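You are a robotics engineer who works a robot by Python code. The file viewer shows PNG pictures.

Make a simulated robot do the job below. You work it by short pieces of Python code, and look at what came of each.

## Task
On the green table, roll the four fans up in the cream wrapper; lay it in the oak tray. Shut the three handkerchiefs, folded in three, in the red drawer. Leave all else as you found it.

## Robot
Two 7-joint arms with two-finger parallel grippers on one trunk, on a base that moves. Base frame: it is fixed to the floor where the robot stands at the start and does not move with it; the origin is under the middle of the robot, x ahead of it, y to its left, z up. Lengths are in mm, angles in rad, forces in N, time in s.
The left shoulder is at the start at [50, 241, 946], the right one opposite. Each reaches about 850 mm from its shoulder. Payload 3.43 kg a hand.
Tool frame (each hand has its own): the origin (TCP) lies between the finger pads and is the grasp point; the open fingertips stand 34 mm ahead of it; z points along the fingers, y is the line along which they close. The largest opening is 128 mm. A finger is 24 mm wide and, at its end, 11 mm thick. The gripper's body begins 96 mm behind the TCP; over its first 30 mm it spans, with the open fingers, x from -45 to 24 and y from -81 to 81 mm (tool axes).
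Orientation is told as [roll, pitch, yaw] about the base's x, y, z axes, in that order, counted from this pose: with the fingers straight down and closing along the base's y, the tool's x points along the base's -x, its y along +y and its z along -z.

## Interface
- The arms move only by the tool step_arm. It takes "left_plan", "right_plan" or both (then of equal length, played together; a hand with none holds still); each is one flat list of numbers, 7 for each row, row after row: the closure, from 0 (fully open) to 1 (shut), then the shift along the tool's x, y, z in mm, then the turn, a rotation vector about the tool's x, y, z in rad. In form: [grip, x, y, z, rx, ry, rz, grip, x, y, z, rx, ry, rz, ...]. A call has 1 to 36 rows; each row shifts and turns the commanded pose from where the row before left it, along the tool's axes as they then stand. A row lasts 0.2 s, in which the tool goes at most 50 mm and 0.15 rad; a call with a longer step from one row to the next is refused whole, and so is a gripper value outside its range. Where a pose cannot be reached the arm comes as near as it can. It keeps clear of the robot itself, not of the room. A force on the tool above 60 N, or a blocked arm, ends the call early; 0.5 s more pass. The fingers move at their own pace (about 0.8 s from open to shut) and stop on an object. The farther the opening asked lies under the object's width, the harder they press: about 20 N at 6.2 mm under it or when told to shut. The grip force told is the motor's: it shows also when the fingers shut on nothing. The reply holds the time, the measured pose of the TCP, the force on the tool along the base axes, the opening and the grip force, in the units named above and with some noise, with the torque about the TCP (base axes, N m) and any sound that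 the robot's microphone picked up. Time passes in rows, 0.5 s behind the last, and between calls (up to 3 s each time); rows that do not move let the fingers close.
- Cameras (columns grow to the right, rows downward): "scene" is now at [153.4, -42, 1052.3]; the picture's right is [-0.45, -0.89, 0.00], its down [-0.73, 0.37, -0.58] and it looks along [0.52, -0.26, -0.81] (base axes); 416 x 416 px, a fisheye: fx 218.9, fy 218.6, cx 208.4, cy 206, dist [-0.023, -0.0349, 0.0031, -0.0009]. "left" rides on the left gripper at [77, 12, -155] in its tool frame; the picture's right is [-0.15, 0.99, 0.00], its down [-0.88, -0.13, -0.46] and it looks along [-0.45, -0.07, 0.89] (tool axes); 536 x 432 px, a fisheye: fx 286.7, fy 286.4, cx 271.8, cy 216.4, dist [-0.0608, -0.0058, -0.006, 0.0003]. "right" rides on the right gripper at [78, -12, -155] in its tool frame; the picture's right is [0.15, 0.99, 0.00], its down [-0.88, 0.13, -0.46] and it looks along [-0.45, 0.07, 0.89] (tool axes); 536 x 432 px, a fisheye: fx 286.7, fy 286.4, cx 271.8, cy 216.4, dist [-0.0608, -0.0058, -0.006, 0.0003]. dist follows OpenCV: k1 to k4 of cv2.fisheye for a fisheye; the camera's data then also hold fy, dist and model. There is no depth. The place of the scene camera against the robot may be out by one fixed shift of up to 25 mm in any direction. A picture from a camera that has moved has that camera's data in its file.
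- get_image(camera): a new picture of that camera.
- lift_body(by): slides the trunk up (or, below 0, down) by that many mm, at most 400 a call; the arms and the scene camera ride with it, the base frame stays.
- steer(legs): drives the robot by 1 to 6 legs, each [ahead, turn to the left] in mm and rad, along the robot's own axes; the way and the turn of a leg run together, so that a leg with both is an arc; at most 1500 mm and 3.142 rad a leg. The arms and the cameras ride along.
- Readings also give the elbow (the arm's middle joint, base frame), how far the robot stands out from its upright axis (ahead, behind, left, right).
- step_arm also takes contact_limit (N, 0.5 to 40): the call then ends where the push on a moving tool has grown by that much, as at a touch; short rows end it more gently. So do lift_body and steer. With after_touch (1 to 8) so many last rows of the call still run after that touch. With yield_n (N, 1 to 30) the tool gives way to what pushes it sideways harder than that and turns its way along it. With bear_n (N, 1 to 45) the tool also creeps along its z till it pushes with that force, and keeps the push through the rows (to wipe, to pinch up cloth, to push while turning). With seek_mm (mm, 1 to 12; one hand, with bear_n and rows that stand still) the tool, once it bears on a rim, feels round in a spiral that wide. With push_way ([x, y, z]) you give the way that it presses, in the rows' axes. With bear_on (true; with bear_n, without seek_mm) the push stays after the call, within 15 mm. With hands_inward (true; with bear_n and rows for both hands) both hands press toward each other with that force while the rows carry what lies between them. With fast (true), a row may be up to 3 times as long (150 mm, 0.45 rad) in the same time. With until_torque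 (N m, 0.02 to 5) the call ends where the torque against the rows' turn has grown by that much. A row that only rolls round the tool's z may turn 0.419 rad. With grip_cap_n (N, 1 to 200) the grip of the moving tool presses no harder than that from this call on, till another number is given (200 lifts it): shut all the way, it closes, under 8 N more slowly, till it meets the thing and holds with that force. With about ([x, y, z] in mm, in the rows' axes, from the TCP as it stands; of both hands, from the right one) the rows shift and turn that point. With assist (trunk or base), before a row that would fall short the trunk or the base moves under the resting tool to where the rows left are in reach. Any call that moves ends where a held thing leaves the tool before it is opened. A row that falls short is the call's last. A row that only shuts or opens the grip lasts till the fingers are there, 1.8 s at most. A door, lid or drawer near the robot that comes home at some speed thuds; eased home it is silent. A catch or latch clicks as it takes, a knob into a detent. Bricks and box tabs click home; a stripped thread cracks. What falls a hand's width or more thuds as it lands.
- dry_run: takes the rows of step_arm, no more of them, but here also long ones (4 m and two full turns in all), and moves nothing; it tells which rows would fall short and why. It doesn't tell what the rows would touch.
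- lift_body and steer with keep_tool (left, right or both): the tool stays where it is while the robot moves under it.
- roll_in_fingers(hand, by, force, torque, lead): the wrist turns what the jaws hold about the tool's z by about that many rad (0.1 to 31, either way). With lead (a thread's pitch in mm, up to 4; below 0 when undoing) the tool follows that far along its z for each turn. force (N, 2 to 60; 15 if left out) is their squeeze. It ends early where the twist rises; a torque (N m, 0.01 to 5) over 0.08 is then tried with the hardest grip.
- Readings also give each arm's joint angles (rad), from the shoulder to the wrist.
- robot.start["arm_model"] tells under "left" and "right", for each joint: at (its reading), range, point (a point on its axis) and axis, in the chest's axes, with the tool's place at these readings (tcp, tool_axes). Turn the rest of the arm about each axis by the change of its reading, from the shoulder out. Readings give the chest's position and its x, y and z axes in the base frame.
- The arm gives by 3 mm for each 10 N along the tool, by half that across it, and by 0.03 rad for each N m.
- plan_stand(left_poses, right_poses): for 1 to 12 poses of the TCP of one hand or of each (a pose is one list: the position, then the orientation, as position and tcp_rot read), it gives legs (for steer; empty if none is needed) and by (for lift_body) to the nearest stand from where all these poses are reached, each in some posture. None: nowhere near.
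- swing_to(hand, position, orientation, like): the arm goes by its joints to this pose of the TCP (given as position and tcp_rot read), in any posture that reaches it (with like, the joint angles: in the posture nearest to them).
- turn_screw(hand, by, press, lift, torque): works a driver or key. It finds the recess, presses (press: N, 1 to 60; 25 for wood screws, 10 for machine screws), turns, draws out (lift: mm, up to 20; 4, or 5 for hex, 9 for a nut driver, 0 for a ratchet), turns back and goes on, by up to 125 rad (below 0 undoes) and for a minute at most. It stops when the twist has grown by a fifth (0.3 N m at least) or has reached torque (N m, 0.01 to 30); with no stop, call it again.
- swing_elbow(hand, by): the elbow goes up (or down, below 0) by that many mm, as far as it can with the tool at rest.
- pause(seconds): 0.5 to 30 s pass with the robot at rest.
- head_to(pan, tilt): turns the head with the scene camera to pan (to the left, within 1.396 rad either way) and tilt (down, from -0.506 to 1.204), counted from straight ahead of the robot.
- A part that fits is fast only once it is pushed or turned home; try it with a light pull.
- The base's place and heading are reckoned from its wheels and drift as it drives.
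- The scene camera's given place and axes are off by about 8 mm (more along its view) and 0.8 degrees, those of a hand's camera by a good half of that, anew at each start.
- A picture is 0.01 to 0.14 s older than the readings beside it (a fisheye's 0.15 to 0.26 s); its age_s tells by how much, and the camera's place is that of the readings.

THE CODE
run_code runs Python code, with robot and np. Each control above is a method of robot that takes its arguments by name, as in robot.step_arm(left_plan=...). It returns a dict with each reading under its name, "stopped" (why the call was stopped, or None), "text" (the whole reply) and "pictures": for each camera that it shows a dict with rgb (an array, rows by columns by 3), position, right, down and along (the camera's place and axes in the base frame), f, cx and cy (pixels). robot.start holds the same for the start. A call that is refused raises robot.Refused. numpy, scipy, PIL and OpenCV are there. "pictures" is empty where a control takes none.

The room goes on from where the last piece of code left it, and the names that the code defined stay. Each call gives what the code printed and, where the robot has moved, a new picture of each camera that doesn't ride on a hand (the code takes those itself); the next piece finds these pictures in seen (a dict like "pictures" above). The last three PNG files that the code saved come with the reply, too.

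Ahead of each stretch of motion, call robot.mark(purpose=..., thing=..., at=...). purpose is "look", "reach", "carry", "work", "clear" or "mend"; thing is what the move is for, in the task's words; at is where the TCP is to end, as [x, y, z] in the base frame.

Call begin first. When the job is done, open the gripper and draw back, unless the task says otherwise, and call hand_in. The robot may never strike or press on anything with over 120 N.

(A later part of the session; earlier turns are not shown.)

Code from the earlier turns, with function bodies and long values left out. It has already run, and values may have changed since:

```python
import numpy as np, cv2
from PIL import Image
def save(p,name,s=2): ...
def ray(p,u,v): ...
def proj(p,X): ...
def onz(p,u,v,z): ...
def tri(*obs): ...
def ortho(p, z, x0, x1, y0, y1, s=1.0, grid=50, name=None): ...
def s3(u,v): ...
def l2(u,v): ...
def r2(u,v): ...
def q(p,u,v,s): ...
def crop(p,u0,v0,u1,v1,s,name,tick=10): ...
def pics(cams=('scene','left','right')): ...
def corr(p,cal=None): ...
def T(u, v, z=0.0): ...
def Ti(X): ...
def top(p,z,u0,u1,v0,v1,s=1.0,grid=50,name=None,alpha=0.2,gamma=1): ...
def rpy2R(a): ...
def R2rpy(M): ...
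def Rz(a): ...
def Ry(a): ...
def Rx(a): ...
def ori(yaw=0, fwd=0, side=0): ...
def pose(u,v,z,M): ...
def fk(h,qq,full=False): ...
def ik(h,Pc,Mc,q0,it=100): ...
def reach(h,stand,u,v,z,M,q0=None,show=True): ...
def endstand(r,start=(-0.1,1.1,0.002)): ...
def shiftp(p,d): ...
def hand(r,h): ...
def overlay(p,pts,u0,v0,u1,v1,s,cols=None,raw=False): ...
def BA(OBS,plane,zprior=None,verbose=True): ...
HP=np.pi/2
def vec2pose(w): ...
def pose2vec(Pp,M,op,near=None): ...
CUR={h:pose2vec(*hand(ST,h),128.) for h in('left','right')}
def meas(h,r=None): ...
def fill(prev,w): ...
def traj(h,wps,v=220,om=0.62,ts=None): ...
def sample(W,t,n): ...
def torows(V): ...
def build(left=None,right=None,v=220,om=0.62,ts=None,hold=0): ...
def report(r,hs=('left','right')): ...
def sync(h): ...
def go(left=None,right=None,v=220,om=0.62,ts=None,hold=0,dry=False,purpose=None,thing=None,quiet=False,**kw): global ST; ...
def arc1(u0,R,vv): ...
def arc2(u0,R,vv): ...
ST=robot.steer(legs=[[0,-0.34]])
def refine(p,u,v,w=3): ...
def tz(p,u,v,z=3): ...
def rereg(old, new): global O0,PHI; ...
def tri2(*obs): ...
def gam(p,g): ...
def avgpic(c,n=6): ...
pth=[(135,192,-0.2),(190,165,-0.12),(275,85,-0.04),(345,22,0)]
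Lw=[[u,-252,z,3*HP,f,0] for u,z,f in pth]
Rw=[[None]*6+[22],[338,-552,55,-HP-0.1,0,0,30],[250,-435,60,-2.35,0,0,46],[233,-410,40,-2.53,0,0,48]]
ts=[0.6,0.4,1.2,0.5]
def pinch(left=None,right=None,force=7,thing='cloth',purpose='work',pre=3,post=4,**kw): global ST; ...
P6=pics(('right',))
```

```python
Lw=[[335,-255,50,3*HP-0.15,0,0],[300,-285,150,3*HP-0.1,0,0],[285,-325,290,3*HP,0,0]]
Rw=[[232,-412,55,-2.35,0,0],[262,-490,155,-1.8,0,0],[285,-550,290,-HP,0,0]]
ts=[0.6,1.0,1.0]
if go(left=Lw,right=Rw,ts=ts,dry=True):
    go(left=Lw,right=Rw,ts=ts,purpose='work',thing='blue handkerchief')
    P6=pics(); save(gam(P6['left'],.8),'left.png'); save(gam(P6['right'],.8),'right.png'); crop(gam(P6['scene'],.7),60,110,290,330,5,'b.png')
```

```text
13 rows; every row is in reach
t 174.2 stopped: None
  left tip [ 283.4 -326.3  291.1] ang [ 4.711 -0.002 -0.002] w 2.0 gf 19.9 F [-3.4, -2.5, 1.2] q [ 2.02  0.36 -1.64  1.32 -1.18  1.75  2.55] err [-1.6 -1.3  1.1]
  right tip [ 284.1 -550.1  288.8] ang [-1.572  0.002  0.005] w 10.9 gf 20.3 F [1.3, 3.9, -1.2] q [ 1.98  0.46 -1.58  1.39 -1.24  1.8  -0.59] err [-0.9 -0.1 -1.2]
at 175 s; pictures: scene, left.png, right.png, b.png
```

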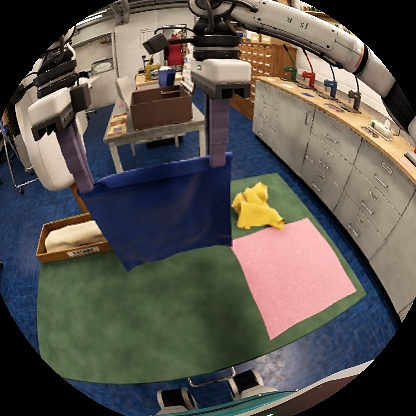

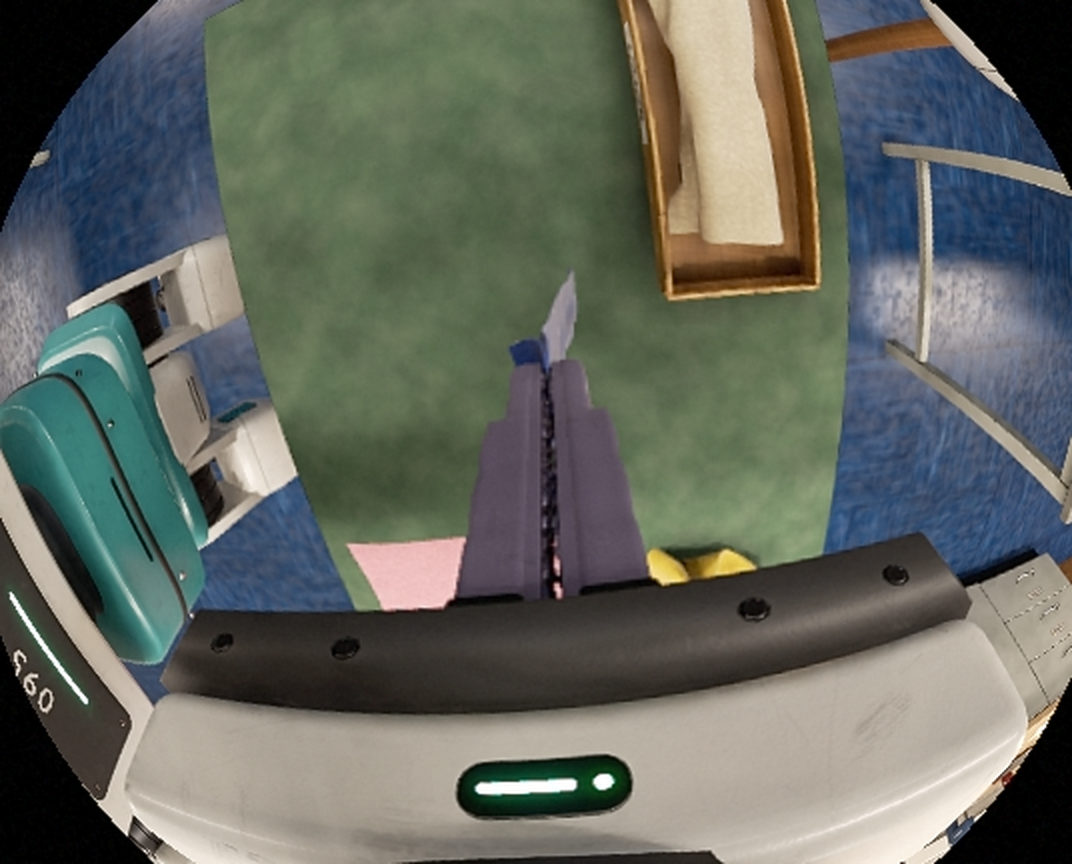

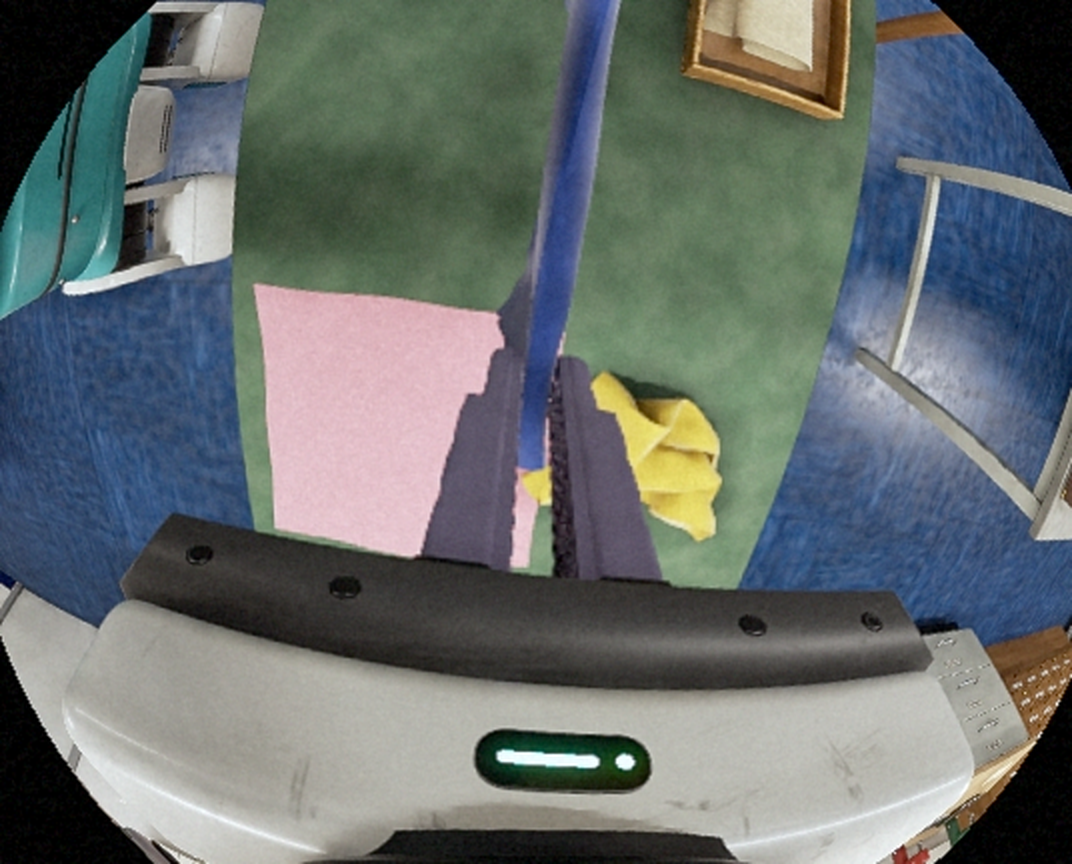

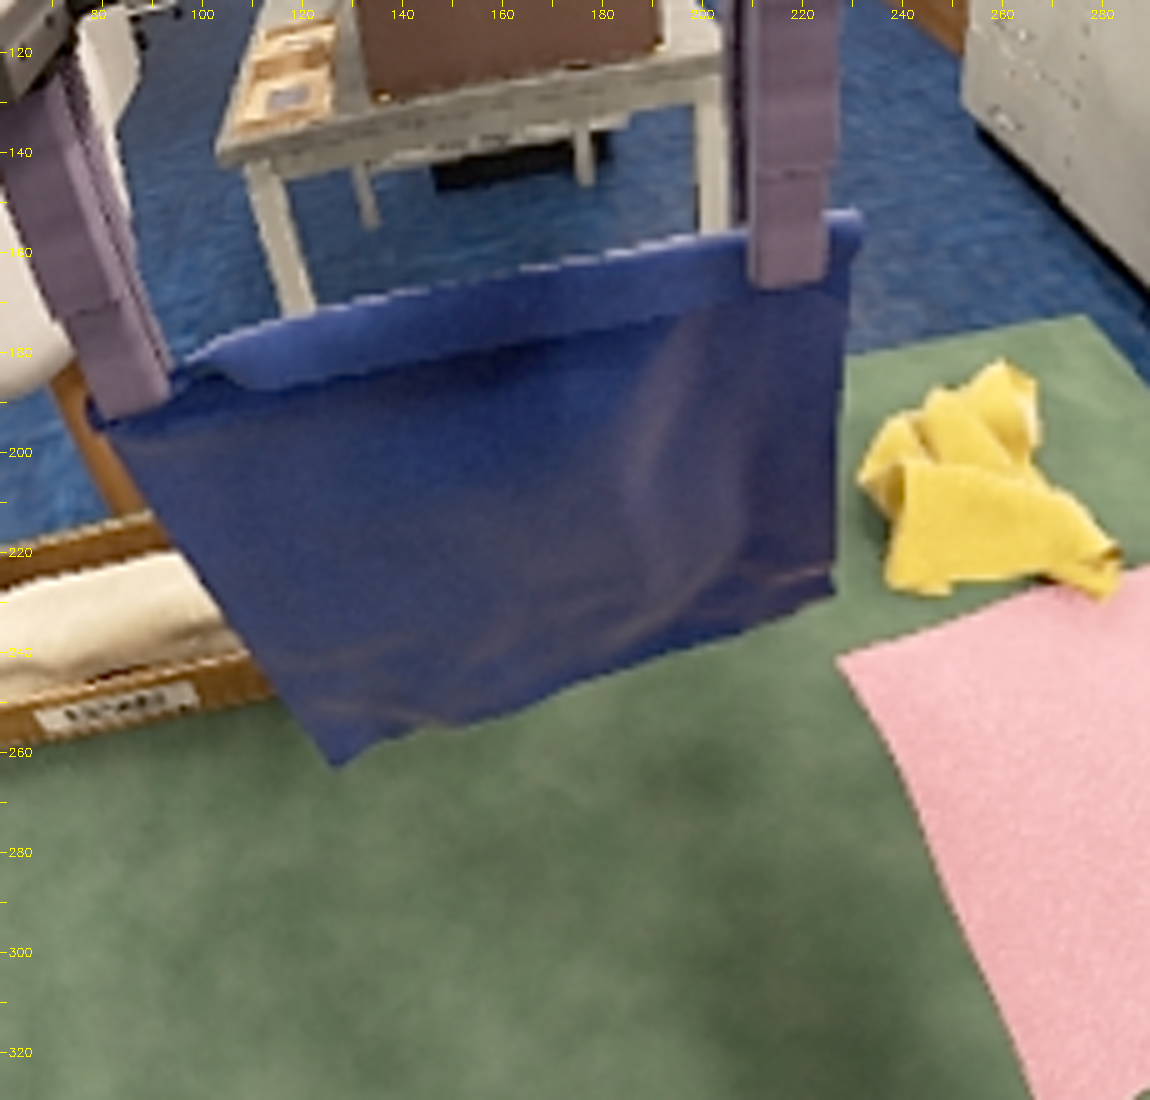

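```python
def front(p,u,v0,v1,z0,z1,s=3,grid=20,name=None,gamma=.6):
    p=corr(p); zs=z1-np.arange(int((z1-z0)*s))/s; vs=v1-np.arange(int((v1-v0)*s))/s
    Z,V=np.meshgrid(zs,vs,indexing='ij'); uv=proj(p,T(u,V,Z)).astype(np.float32)
    im=cv2.remap(p['rgb'],uv[...,0],uv[...,1],cv2.INTER_CUBIC); im=np.ascontiguousarray((255*(im/255.)**gamma).astype(np.uint8)); ov=im.copy()
    gz=np.arange(np.ceil(z0/grid)*grid,z1,grid); gv=np.arange(np.ceil(v0/grid)*grid,v1,grid)
    for x in gz: r=int(round((z1-x)*s)); cv2.line(ov,(0,r),(im.shape[1],r),(0,255,255),1)
    for y in gv: c=int(round((v1-y)*s)); cv2.line(ov,(c,0),(c,im.shape[0]),(0,255,255),1)
    im=cv2.addWeighted(im,.8,ov,.2,0)
    for x in gz: cv2.putText(im,str(int(x)),(2,int(round((z1-x)*s))-2),0,0.4,(255,60,0),1)
    for y in gv: cv2.putText(im,str(int(y)),(int(round((v1-y)*s))+2,12),0,0.4,(255,60,0),1)
    if name: Image.fromarray(im).save(name)
    return im
A={c:avgpic(c,4) for c in ('scene','left','right')}
front(A['scene'],289,-620,-270,0,340,3,20,'a.png')
print('BL',tri2((A['scene'],126.5,263.5),(A['left'],286,134)))
print('BR',tri2((A['scene'],226.5,228.5),(A['right'],249,158)))
```

```text
BL (array([ 301.3, -329.1,   33.1]), [4.3, 4.3])
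BR (array([ 261.6, -571.2,  131.7]), [0.9, 0.9])
at 176 s; pictures: a.png
```

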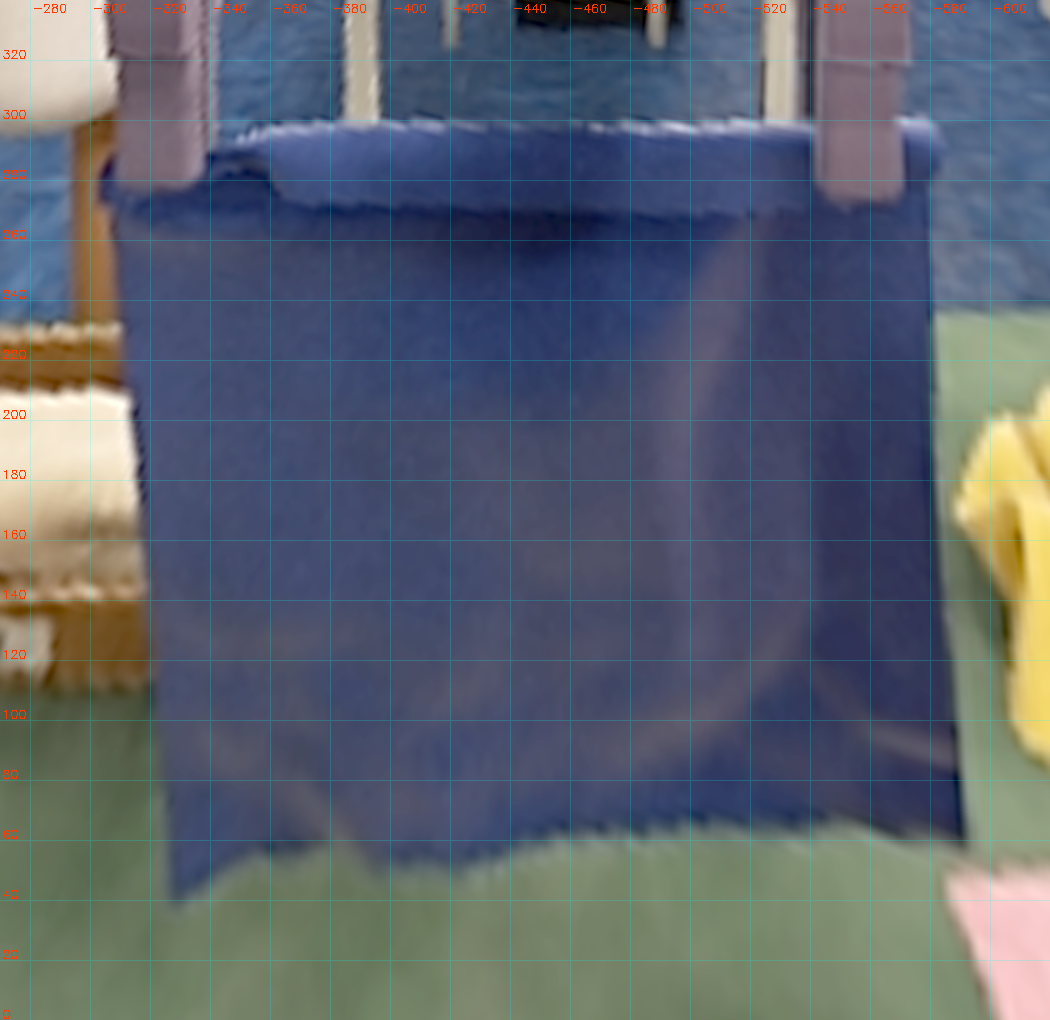

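```python
sync('left');sync('right')
pth=[(282,245,0),(240,215,0),(175,180,-0.05),(105,125,-0.12),(62,85,-0.18)]
Lw=[[u,-322,z+4,3*HP,f,0] for u,z,f in pth]; Rw=[[u,-543,z-6,-HP,f,0] for u,z,f in pth]
ts=[0.5,0.5,0.6,0.7,0.6]
if go(left=Lw,right=Rw,ts=ts,dry=True):
    go(left=Lw,right=Rw,ts=ts,purpose='work',thing='blue handkerchief')
    A={c:avgpic(c,3) for c in ('scene','left','right')}
    a=np.hstack([top(A['left'],4,0,300,-480,-260,3,20,gamma=.6),top(A['right'],4,0,300,-620,-380,3,20,gamma=.6)]); Image.fromarray(a).save('a.png')
    top(A['scene'],4,0,300,-620,-260,3,20,'b.png',gamma=.6)
```

```text
15 rows; every row is in reach
t 179.7 stopped: None
  left tip [  63.4 -320.5   87.6] ang [ 4.71  -0.176 -0.002] w 2.0 gf 20.2 F [-1.2, -2.5, 2.2] q [ 2.14  0.43 -2.2   2.22 -1.13  1.    3.01] err [ 1.4  1.5 -1.4]
  right tip [  61.8 -544.    78.4] ang [-1.572 -0.185  0.   ] w 10.9 gf 19.7 F [3.2, 1.4, 0.9] q [ 1.67  0.67 -1.77  2.26 -1.41  1.41 -0.01] err [-0.2 -1.  -0.6]
at 180 s; pictures: scene, a.png, b.png
```

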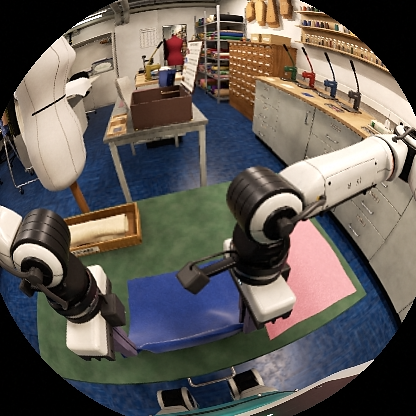

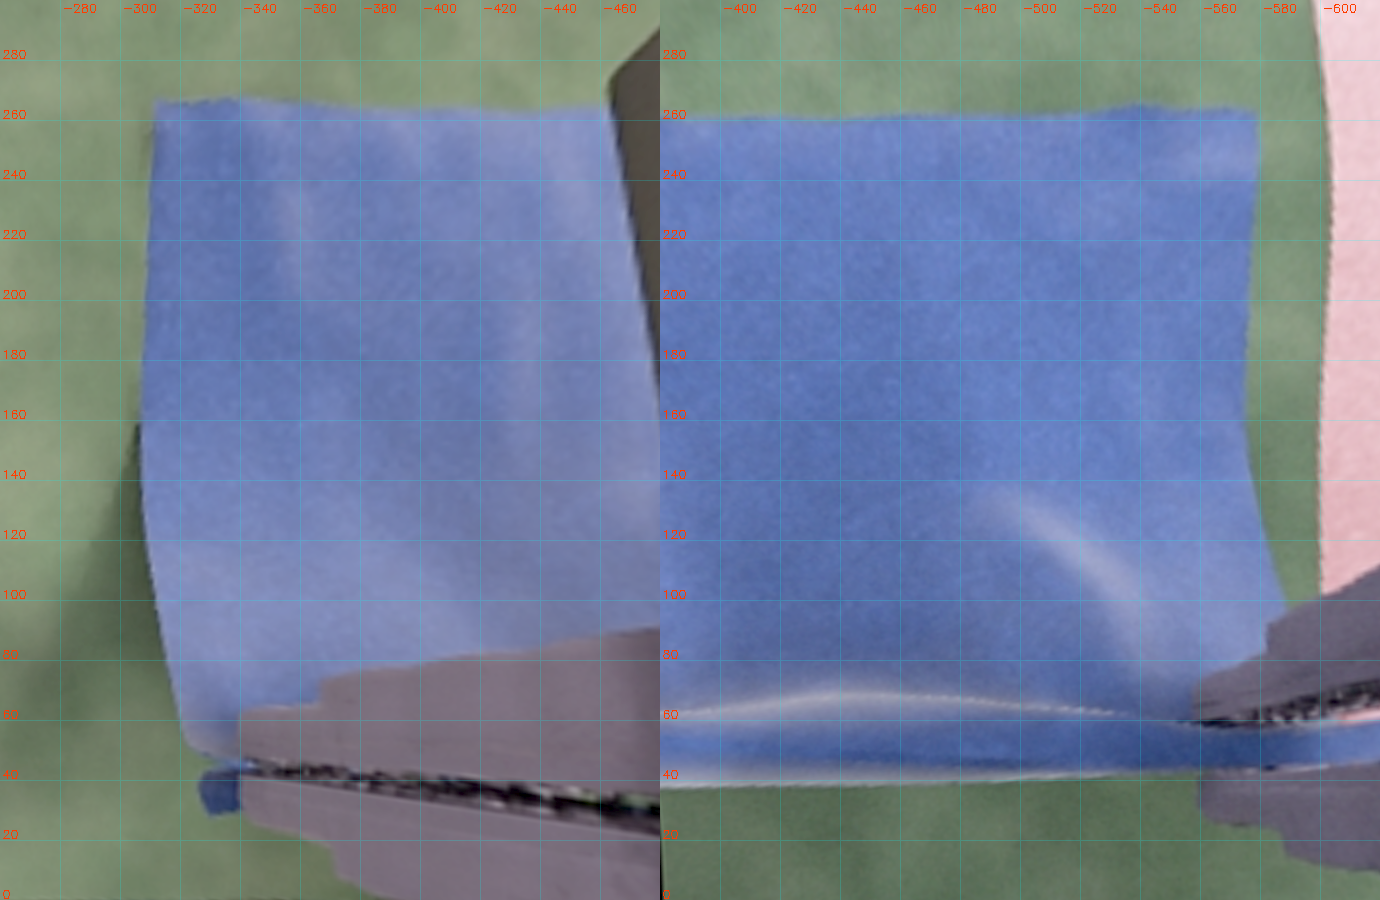

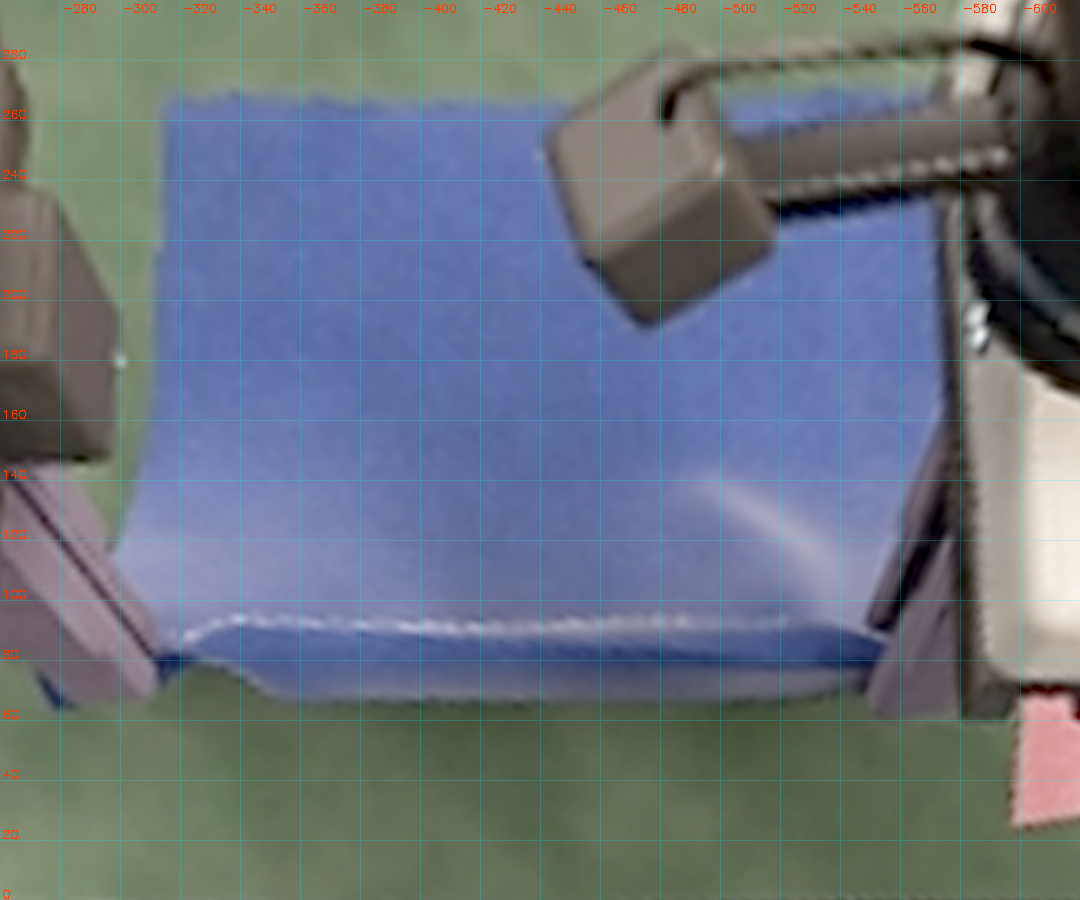

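```python
sync('left');sync('right')
Lw=[[80,-323,68,3*HP,-0.2,0],[112,-324,52,3*HP,-0.3,0],[137,-325,15,3*HP,-0.42,0]]
Rw=[[78,-544,56,-HP,-0.2,0],[104,-545,43,-HP,-0.3,0],[125,-546,18,-HP,-0.42,0]]
ts=[0.5,0.5,0.6]
if go(left=Lw,right=Rw,ts=ts,dry=True):
    go(left=Lw,right=Rw,ts=ts,purpose='work',thing='blue handkerchief')
    P6=pics(); crop(gam(P6['scene'],.7),90,240,290,390,6,'b.png')
    Lw=[[139,None,17,None,None,None,16],[172,-328,21,None,-0.32,0,22],[215,-336,45,None,-0.08,0,44]]
    Rw=[[128,None,20,None,None,None,25],[166,-546,23,None,-0.32,0,28],[215,-548,45,None,-0.08,0,44]]
    go(left=Lw,right=Rw,ts=[0.6,0.5,0.7],purpose='clear',thing='blue handkerchief')
    A={c:avgpic(c,3) for c in ('scene','left','right')}
    top(A['scene'],8,40,300,-620,-260,3,20,'c.png',gamma=.6)
    a=np.hstack([top(A['left'],6,40,300,-480,-260,3,20,gamma=.6),top(A['right'],6,40,300,-620,-380,3,20,gamma=.6)]); Image.fromarray(a).save('a.png')
```

```text
8 rows; every row is in reach
t 181.9 stopped: None
  left tip [ 136.4 -324.4   14.8] ang [ 4.713 -0.428 -0.   ] w 2.0 gf 20.0 F [-2.4, -4.0, 0.9] q [ 1.78  0.33 -2.21  1.63 -0.96  1.21  2.55] err [-0.6  0.6 -0.2]
  right tip [ 124.7 -546.3   17.7] ang [-1.574 -0.421 -0.004] w 10.5 gf 20.1 F [-1.2, 2.2, -1.1] q [ 1.49  0.55 -1.81  1.74 -1.29  1.48 -0.42] err [-0.3 -0.3 -0.3]
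t 184.1 stopped: None
  left tip [ 214.7 -334.6   44.7] ang [ 4.715 -0.084  0.004] w 43.9 gf 0.1 F [-2.2, 0.9, 0.6] q [ 1.94  0.3  -2.23  1.71 -1.16  1.05  2.71] err [-0.3  1.4 -0.3]
  right tip [ 215.5 -548.1   45.5] ang [-1.574 -0.079 -0.003] w 43.9 gf 0.1 F [-1.1, 0.4, -1.5] q [ 1.62  0.57 -1.8   1.78 -1.5   1.39 -0.37] err [ 0.5 -0.1  0.5]
at 184 s; pictures: scene, b.png, c.png, a.png
```

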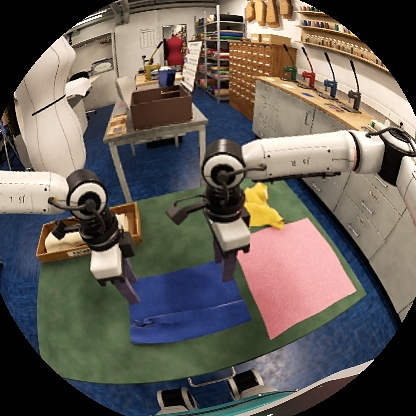

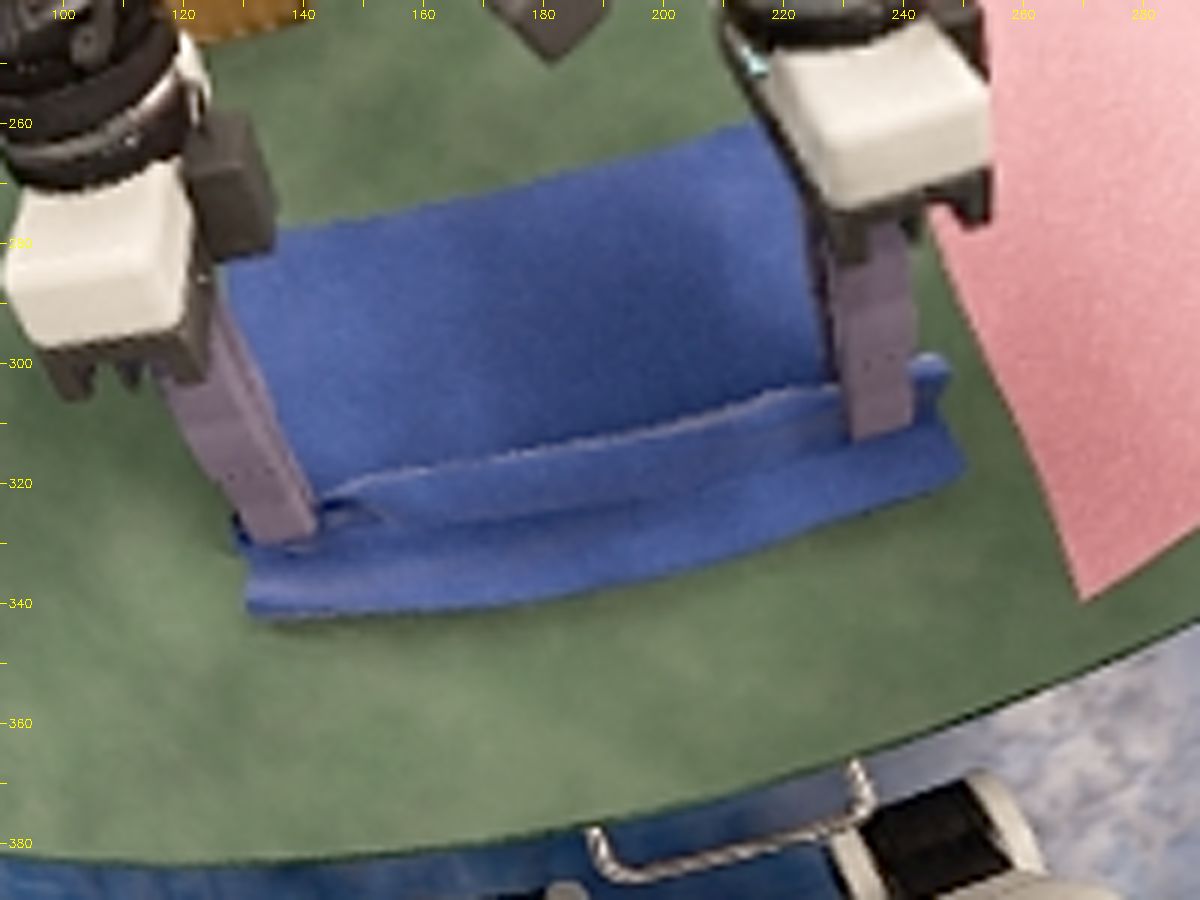

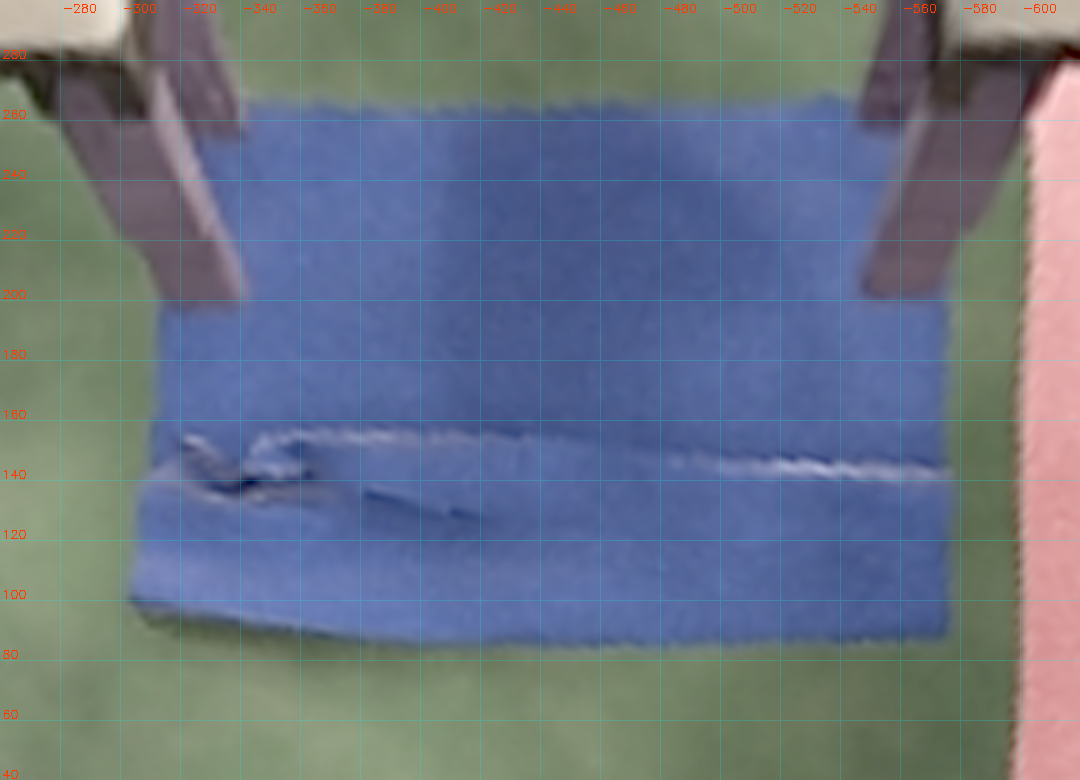

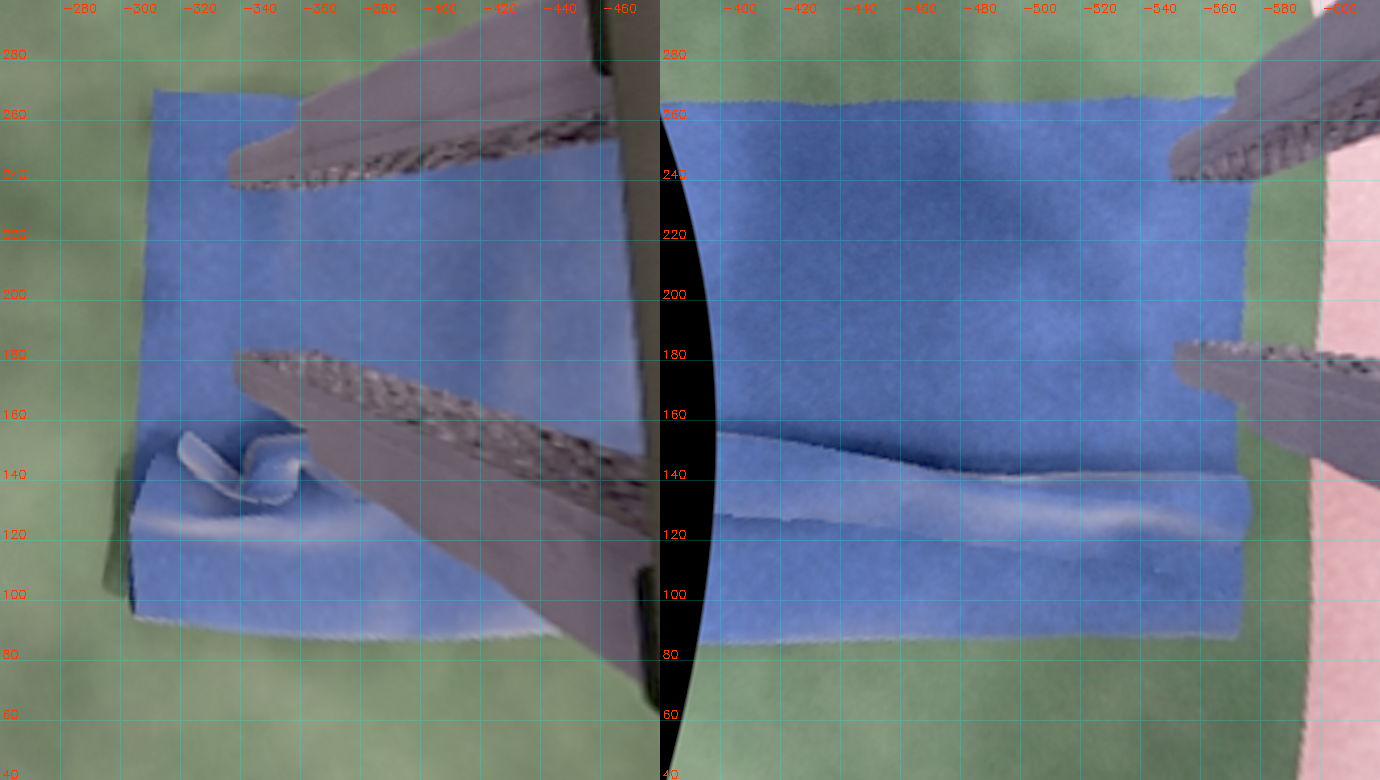

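```python
sync('left');sync('right')
ln=-0.3; off=9.5
Lw=[[150,-354,32,3*HP,ln+0.05,0,4],[139-off,-358,9,3*HP,ln,0,0]]
Rw=[[135,-538,32,-HP,ln+0.05,0,4],[117-off,-535,9,-HP,ln,0,0]]
if go(left=Lw,right=Rw,ts=[0.7,0.5],dry=True):
    go(left=Lw,right=Rw,ts=[0.7,0.5],purpose='mend',thing='blue handkerchief')
    go(left=[[None]*7,[180-off,-354]],right=[[None]*7,[177-off,-539]],ts=[0.8,1.2],bear_n=4,purpose='mend',thing='blue handkerchief')
    P6=pics(); crop(gam(P6['scene'],.6),90,240,290,390,6,'b.png')
    a=np.hstack([top(P6['left'],6,40,300,-480,-260,3,20,gamma=.6),top(P6['right'],6,40,300,-620,-380,3,20,gamma=.6)]); Image.fromarray(a).save('a.png')
```

```text
6 rows; every row is in reach
t 185.8 stopped: None
  left tip [ 129.4 -358.8    8.9] ang [ 4.713 -0.302 -0.   ] w 0.0 gf 16.0 F [-1.5, 0.6, 1.7] q [ 1.82  0.25 -2.21  1.74 -1.06  1.07  2.74] err [-0.1 -0.8 -0.1]
  right tip [ 107.  -536.2    9. ] ang [-1.566 -0.298 -0.003] w 0.0 gf 15.5 F [1.0, -1.4, 0.5] q [ 1.52  0.57 -1.85  1.92 -1.42  1.37 -0.26] err [-0.5 -1.2 -0. ]
t 188.3 stopped: None
  left tip [ 166.4 -355.5    7.9] ang [ 4.713 -0.307 -0.005] w 0.0 gf 16.1 F [-4.1, -0.8, 8.3] q [ 1.78  0.24 -2.19  1.58 -1.02  1.14  2.62] err [-4.1 -1.5 -1.1]
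  right tip [ 160.9 -538.3    7.7] ang [-1.563 -0.309  0.001] w 0.0 gf 15.0 F [-6.4, 2.0, 13.5] q [ 1.51  0.52 -1.82  1.69 -1.37  1.42 -0.44] err [-6.6  0.7 -1.3]
at 188 s; pictures: scene, b.png, a.png
```

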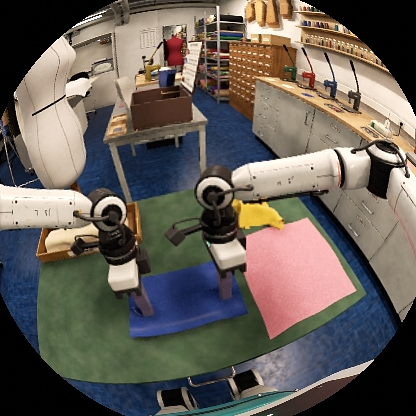

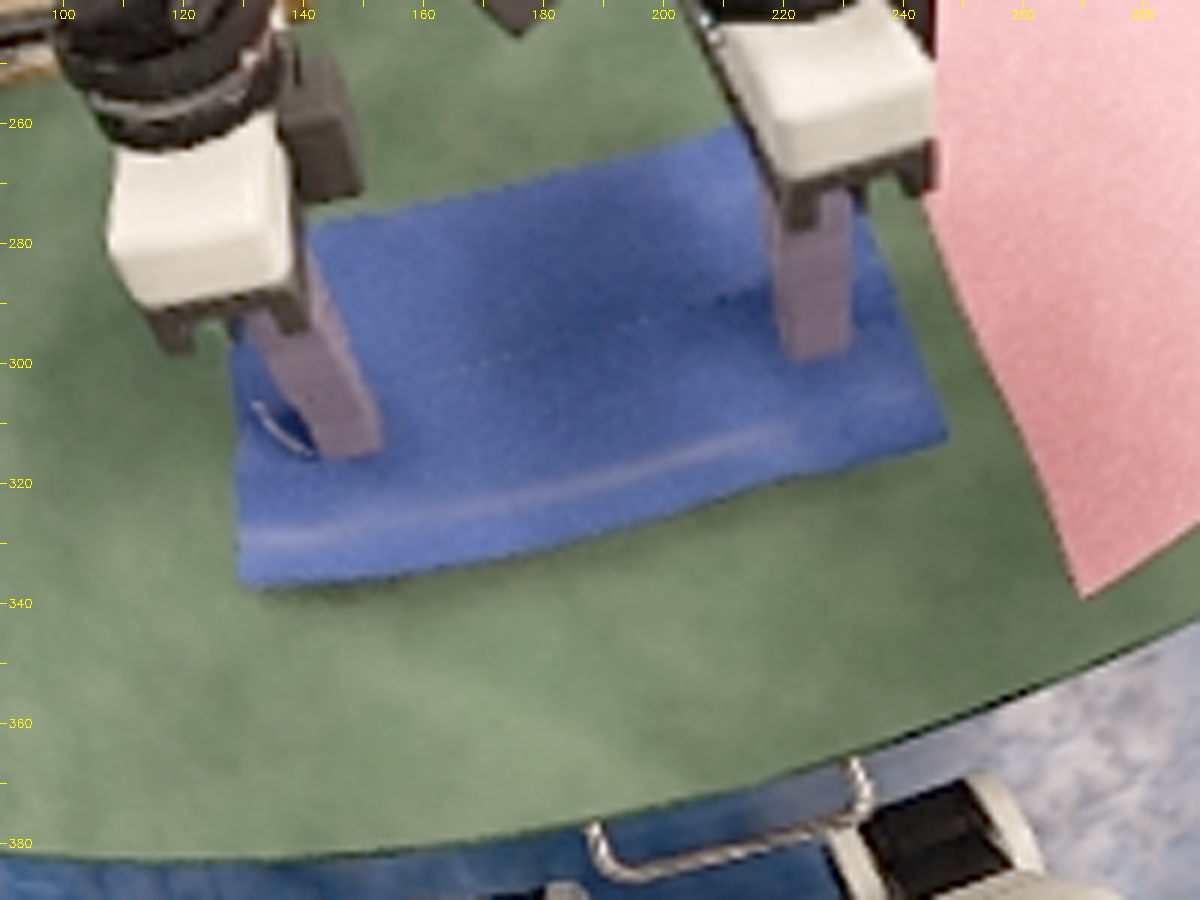

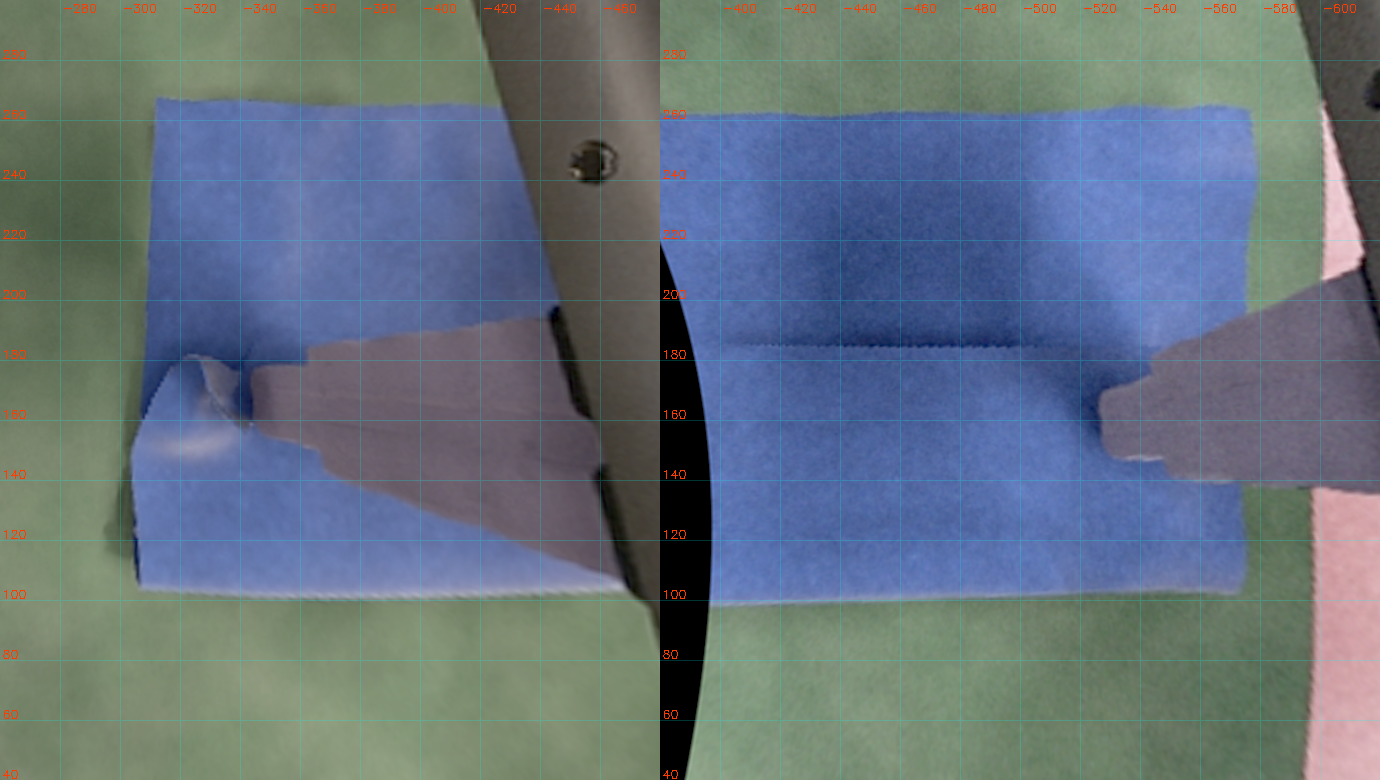

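```python
Lw=[[178,-353,20,3*HP,-0.25,0,0],[226,-342,35,3*HP,-0.03,0,44]]
Rw=[[174,-540,20,-HP,-0.25,0,0],[226,-546,35,-HP,-0.03,0,44]]
go(left=Lw,right=Rw,ts=[0.4,0.8],purpose='reach',thing='blue handkerchief')
A={c:avgpic(c,4) for c in ('scene','left','right')}
top(A['scene'],10,40,300,-620,-260,3,20,'c.png',gamma=.6)
a=np.hstack([top(A['left'],6,40,300,-480,-260,3,20,gamma=.6),top(A['right'],6,40,300,-620,-380,3,20,gamma=.6)]); Image.fromarray(a).save('a.png')
crop(gam(A['left'],.6),90,110,300,260,6,'b.png')
```

```text
t 190.1 stopped: None
  left tip [ 228.7 -340.9   31.3] ang [ 4.715 -0.023  0.005] w 43.9 gf 0.0 F [-1.6, -0.3, 2.3] q [ 1.92  0.27 -2.25  1.7  -1.23  1.    2.76] err [ 2.7  1.1 -3.7]
  right tip [ 230.2 -548.3   30.5] ang [-1.574 -0.023 -0.004] w 43.5 gf 0.1 F [-1.7, 0.8, -1.3] q [ 1.59  0.56 -1.82  1.77 -1.58  1.35 -0.36] err [ 4.2 -2.3 -4.5]
at 190 s; pictures: scene, c.png, a.png, b.png
```

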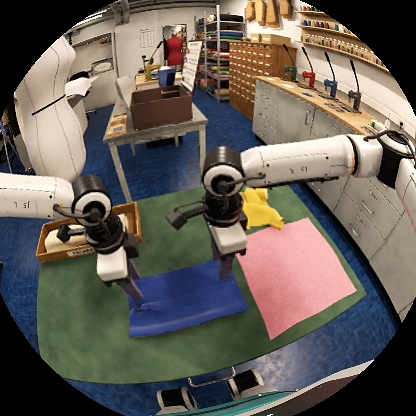

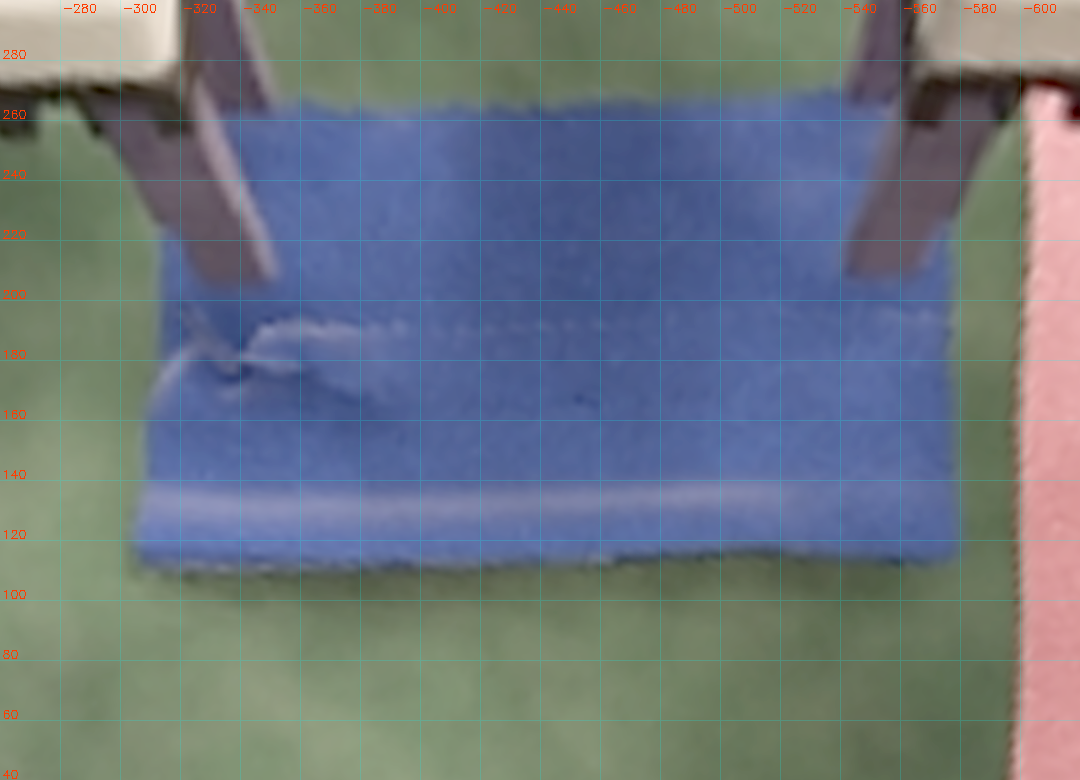

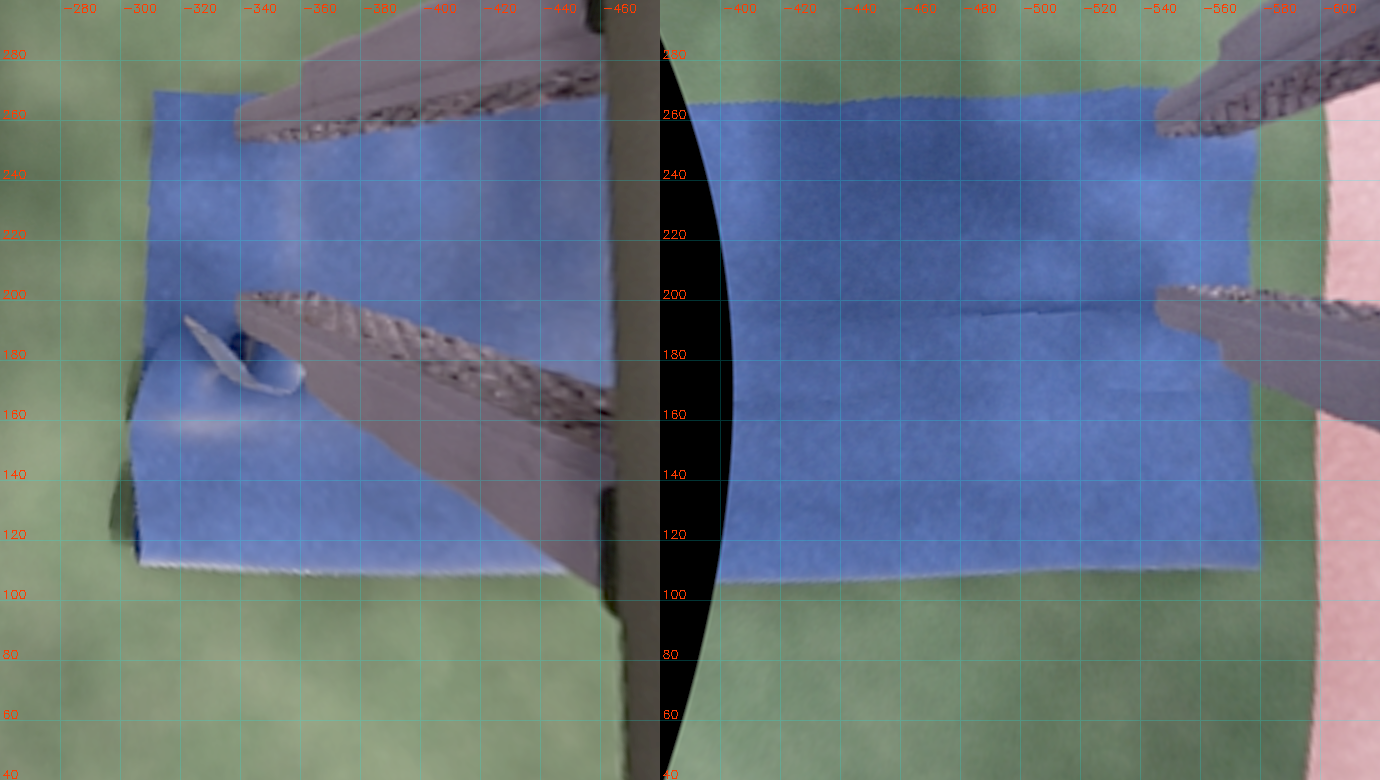

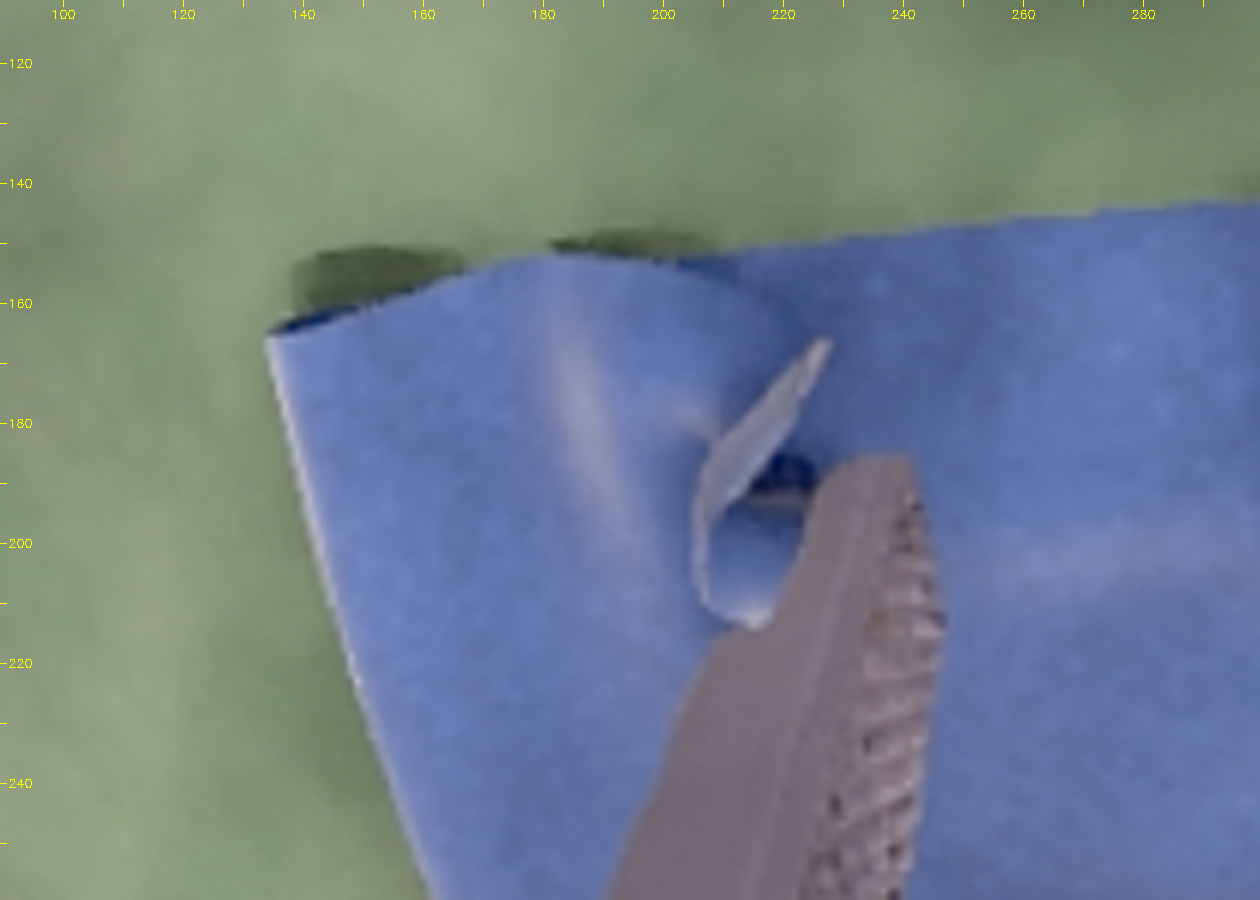

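```python
sync('left');sync('right')
go(left=[[238,-338,4.3,3*HP,0,0,46]],right=[[240,-548,4.3,-HP,0,0,46]],ts=[0.6],purpose='mend',thing='blue handkerchief')
pinch(1,1,force=7,thing='blue handkerchief',purpose='mend')
P6=pics(('left','right')); a=np.hstack([gam(P6[c],.7)['rgb'][80:280,170:370] for c in('left','right')]); Image.fromarray(a).resize((1400,700),Image.BICUBIC).save('a.png')
```

```text
t 191.5 stopped: None
  left tip [ 237.2 -338.3    4.8] ang [ 4.706 -0.004 -0.002] w 43.9 gf 0.0 F [-1.9, 0.3, 0.7] q [ 1.87  0.26 -2.28  1.67 -1.28  0.94  2.76] err [-0.8 -0.3  0.5]
  right tip [ 239.6 -547.7    4.1] ang [-1.573  0.004 -0.003] w 44.2 gf 0.0 F [-0.4, -1.0, 4.6] q [ 1.55  0.55 -1.84  1.73 -1.64  1.3  -0.36] err [-0.4  0.3 -0.2]
t 199.1 stopped: None
  left tip [ 237.8 -338.4    4.3] ang [ 4.706  0.002 -0.002] w 2.0 gf 19.9 F [-1.4, -0.5, 5.5] q [ 1.87  0.26 -2.28  1.67 -1.28  0.94  2.76] err [-0.2 -0.4 -0. ]
  right tip [ 239.3 -547.     4.1] ang [-1.572  0.005 -0.002] w 2.7 gf 7.2 F [-2.3, 0.2, 8.5] q [ 1.54  0.55 -1.84  1.73 -1.65  1.29 -0.36] err [-0.7  1.  -0.2]
at 199 s; pictures: scene, a.png
```

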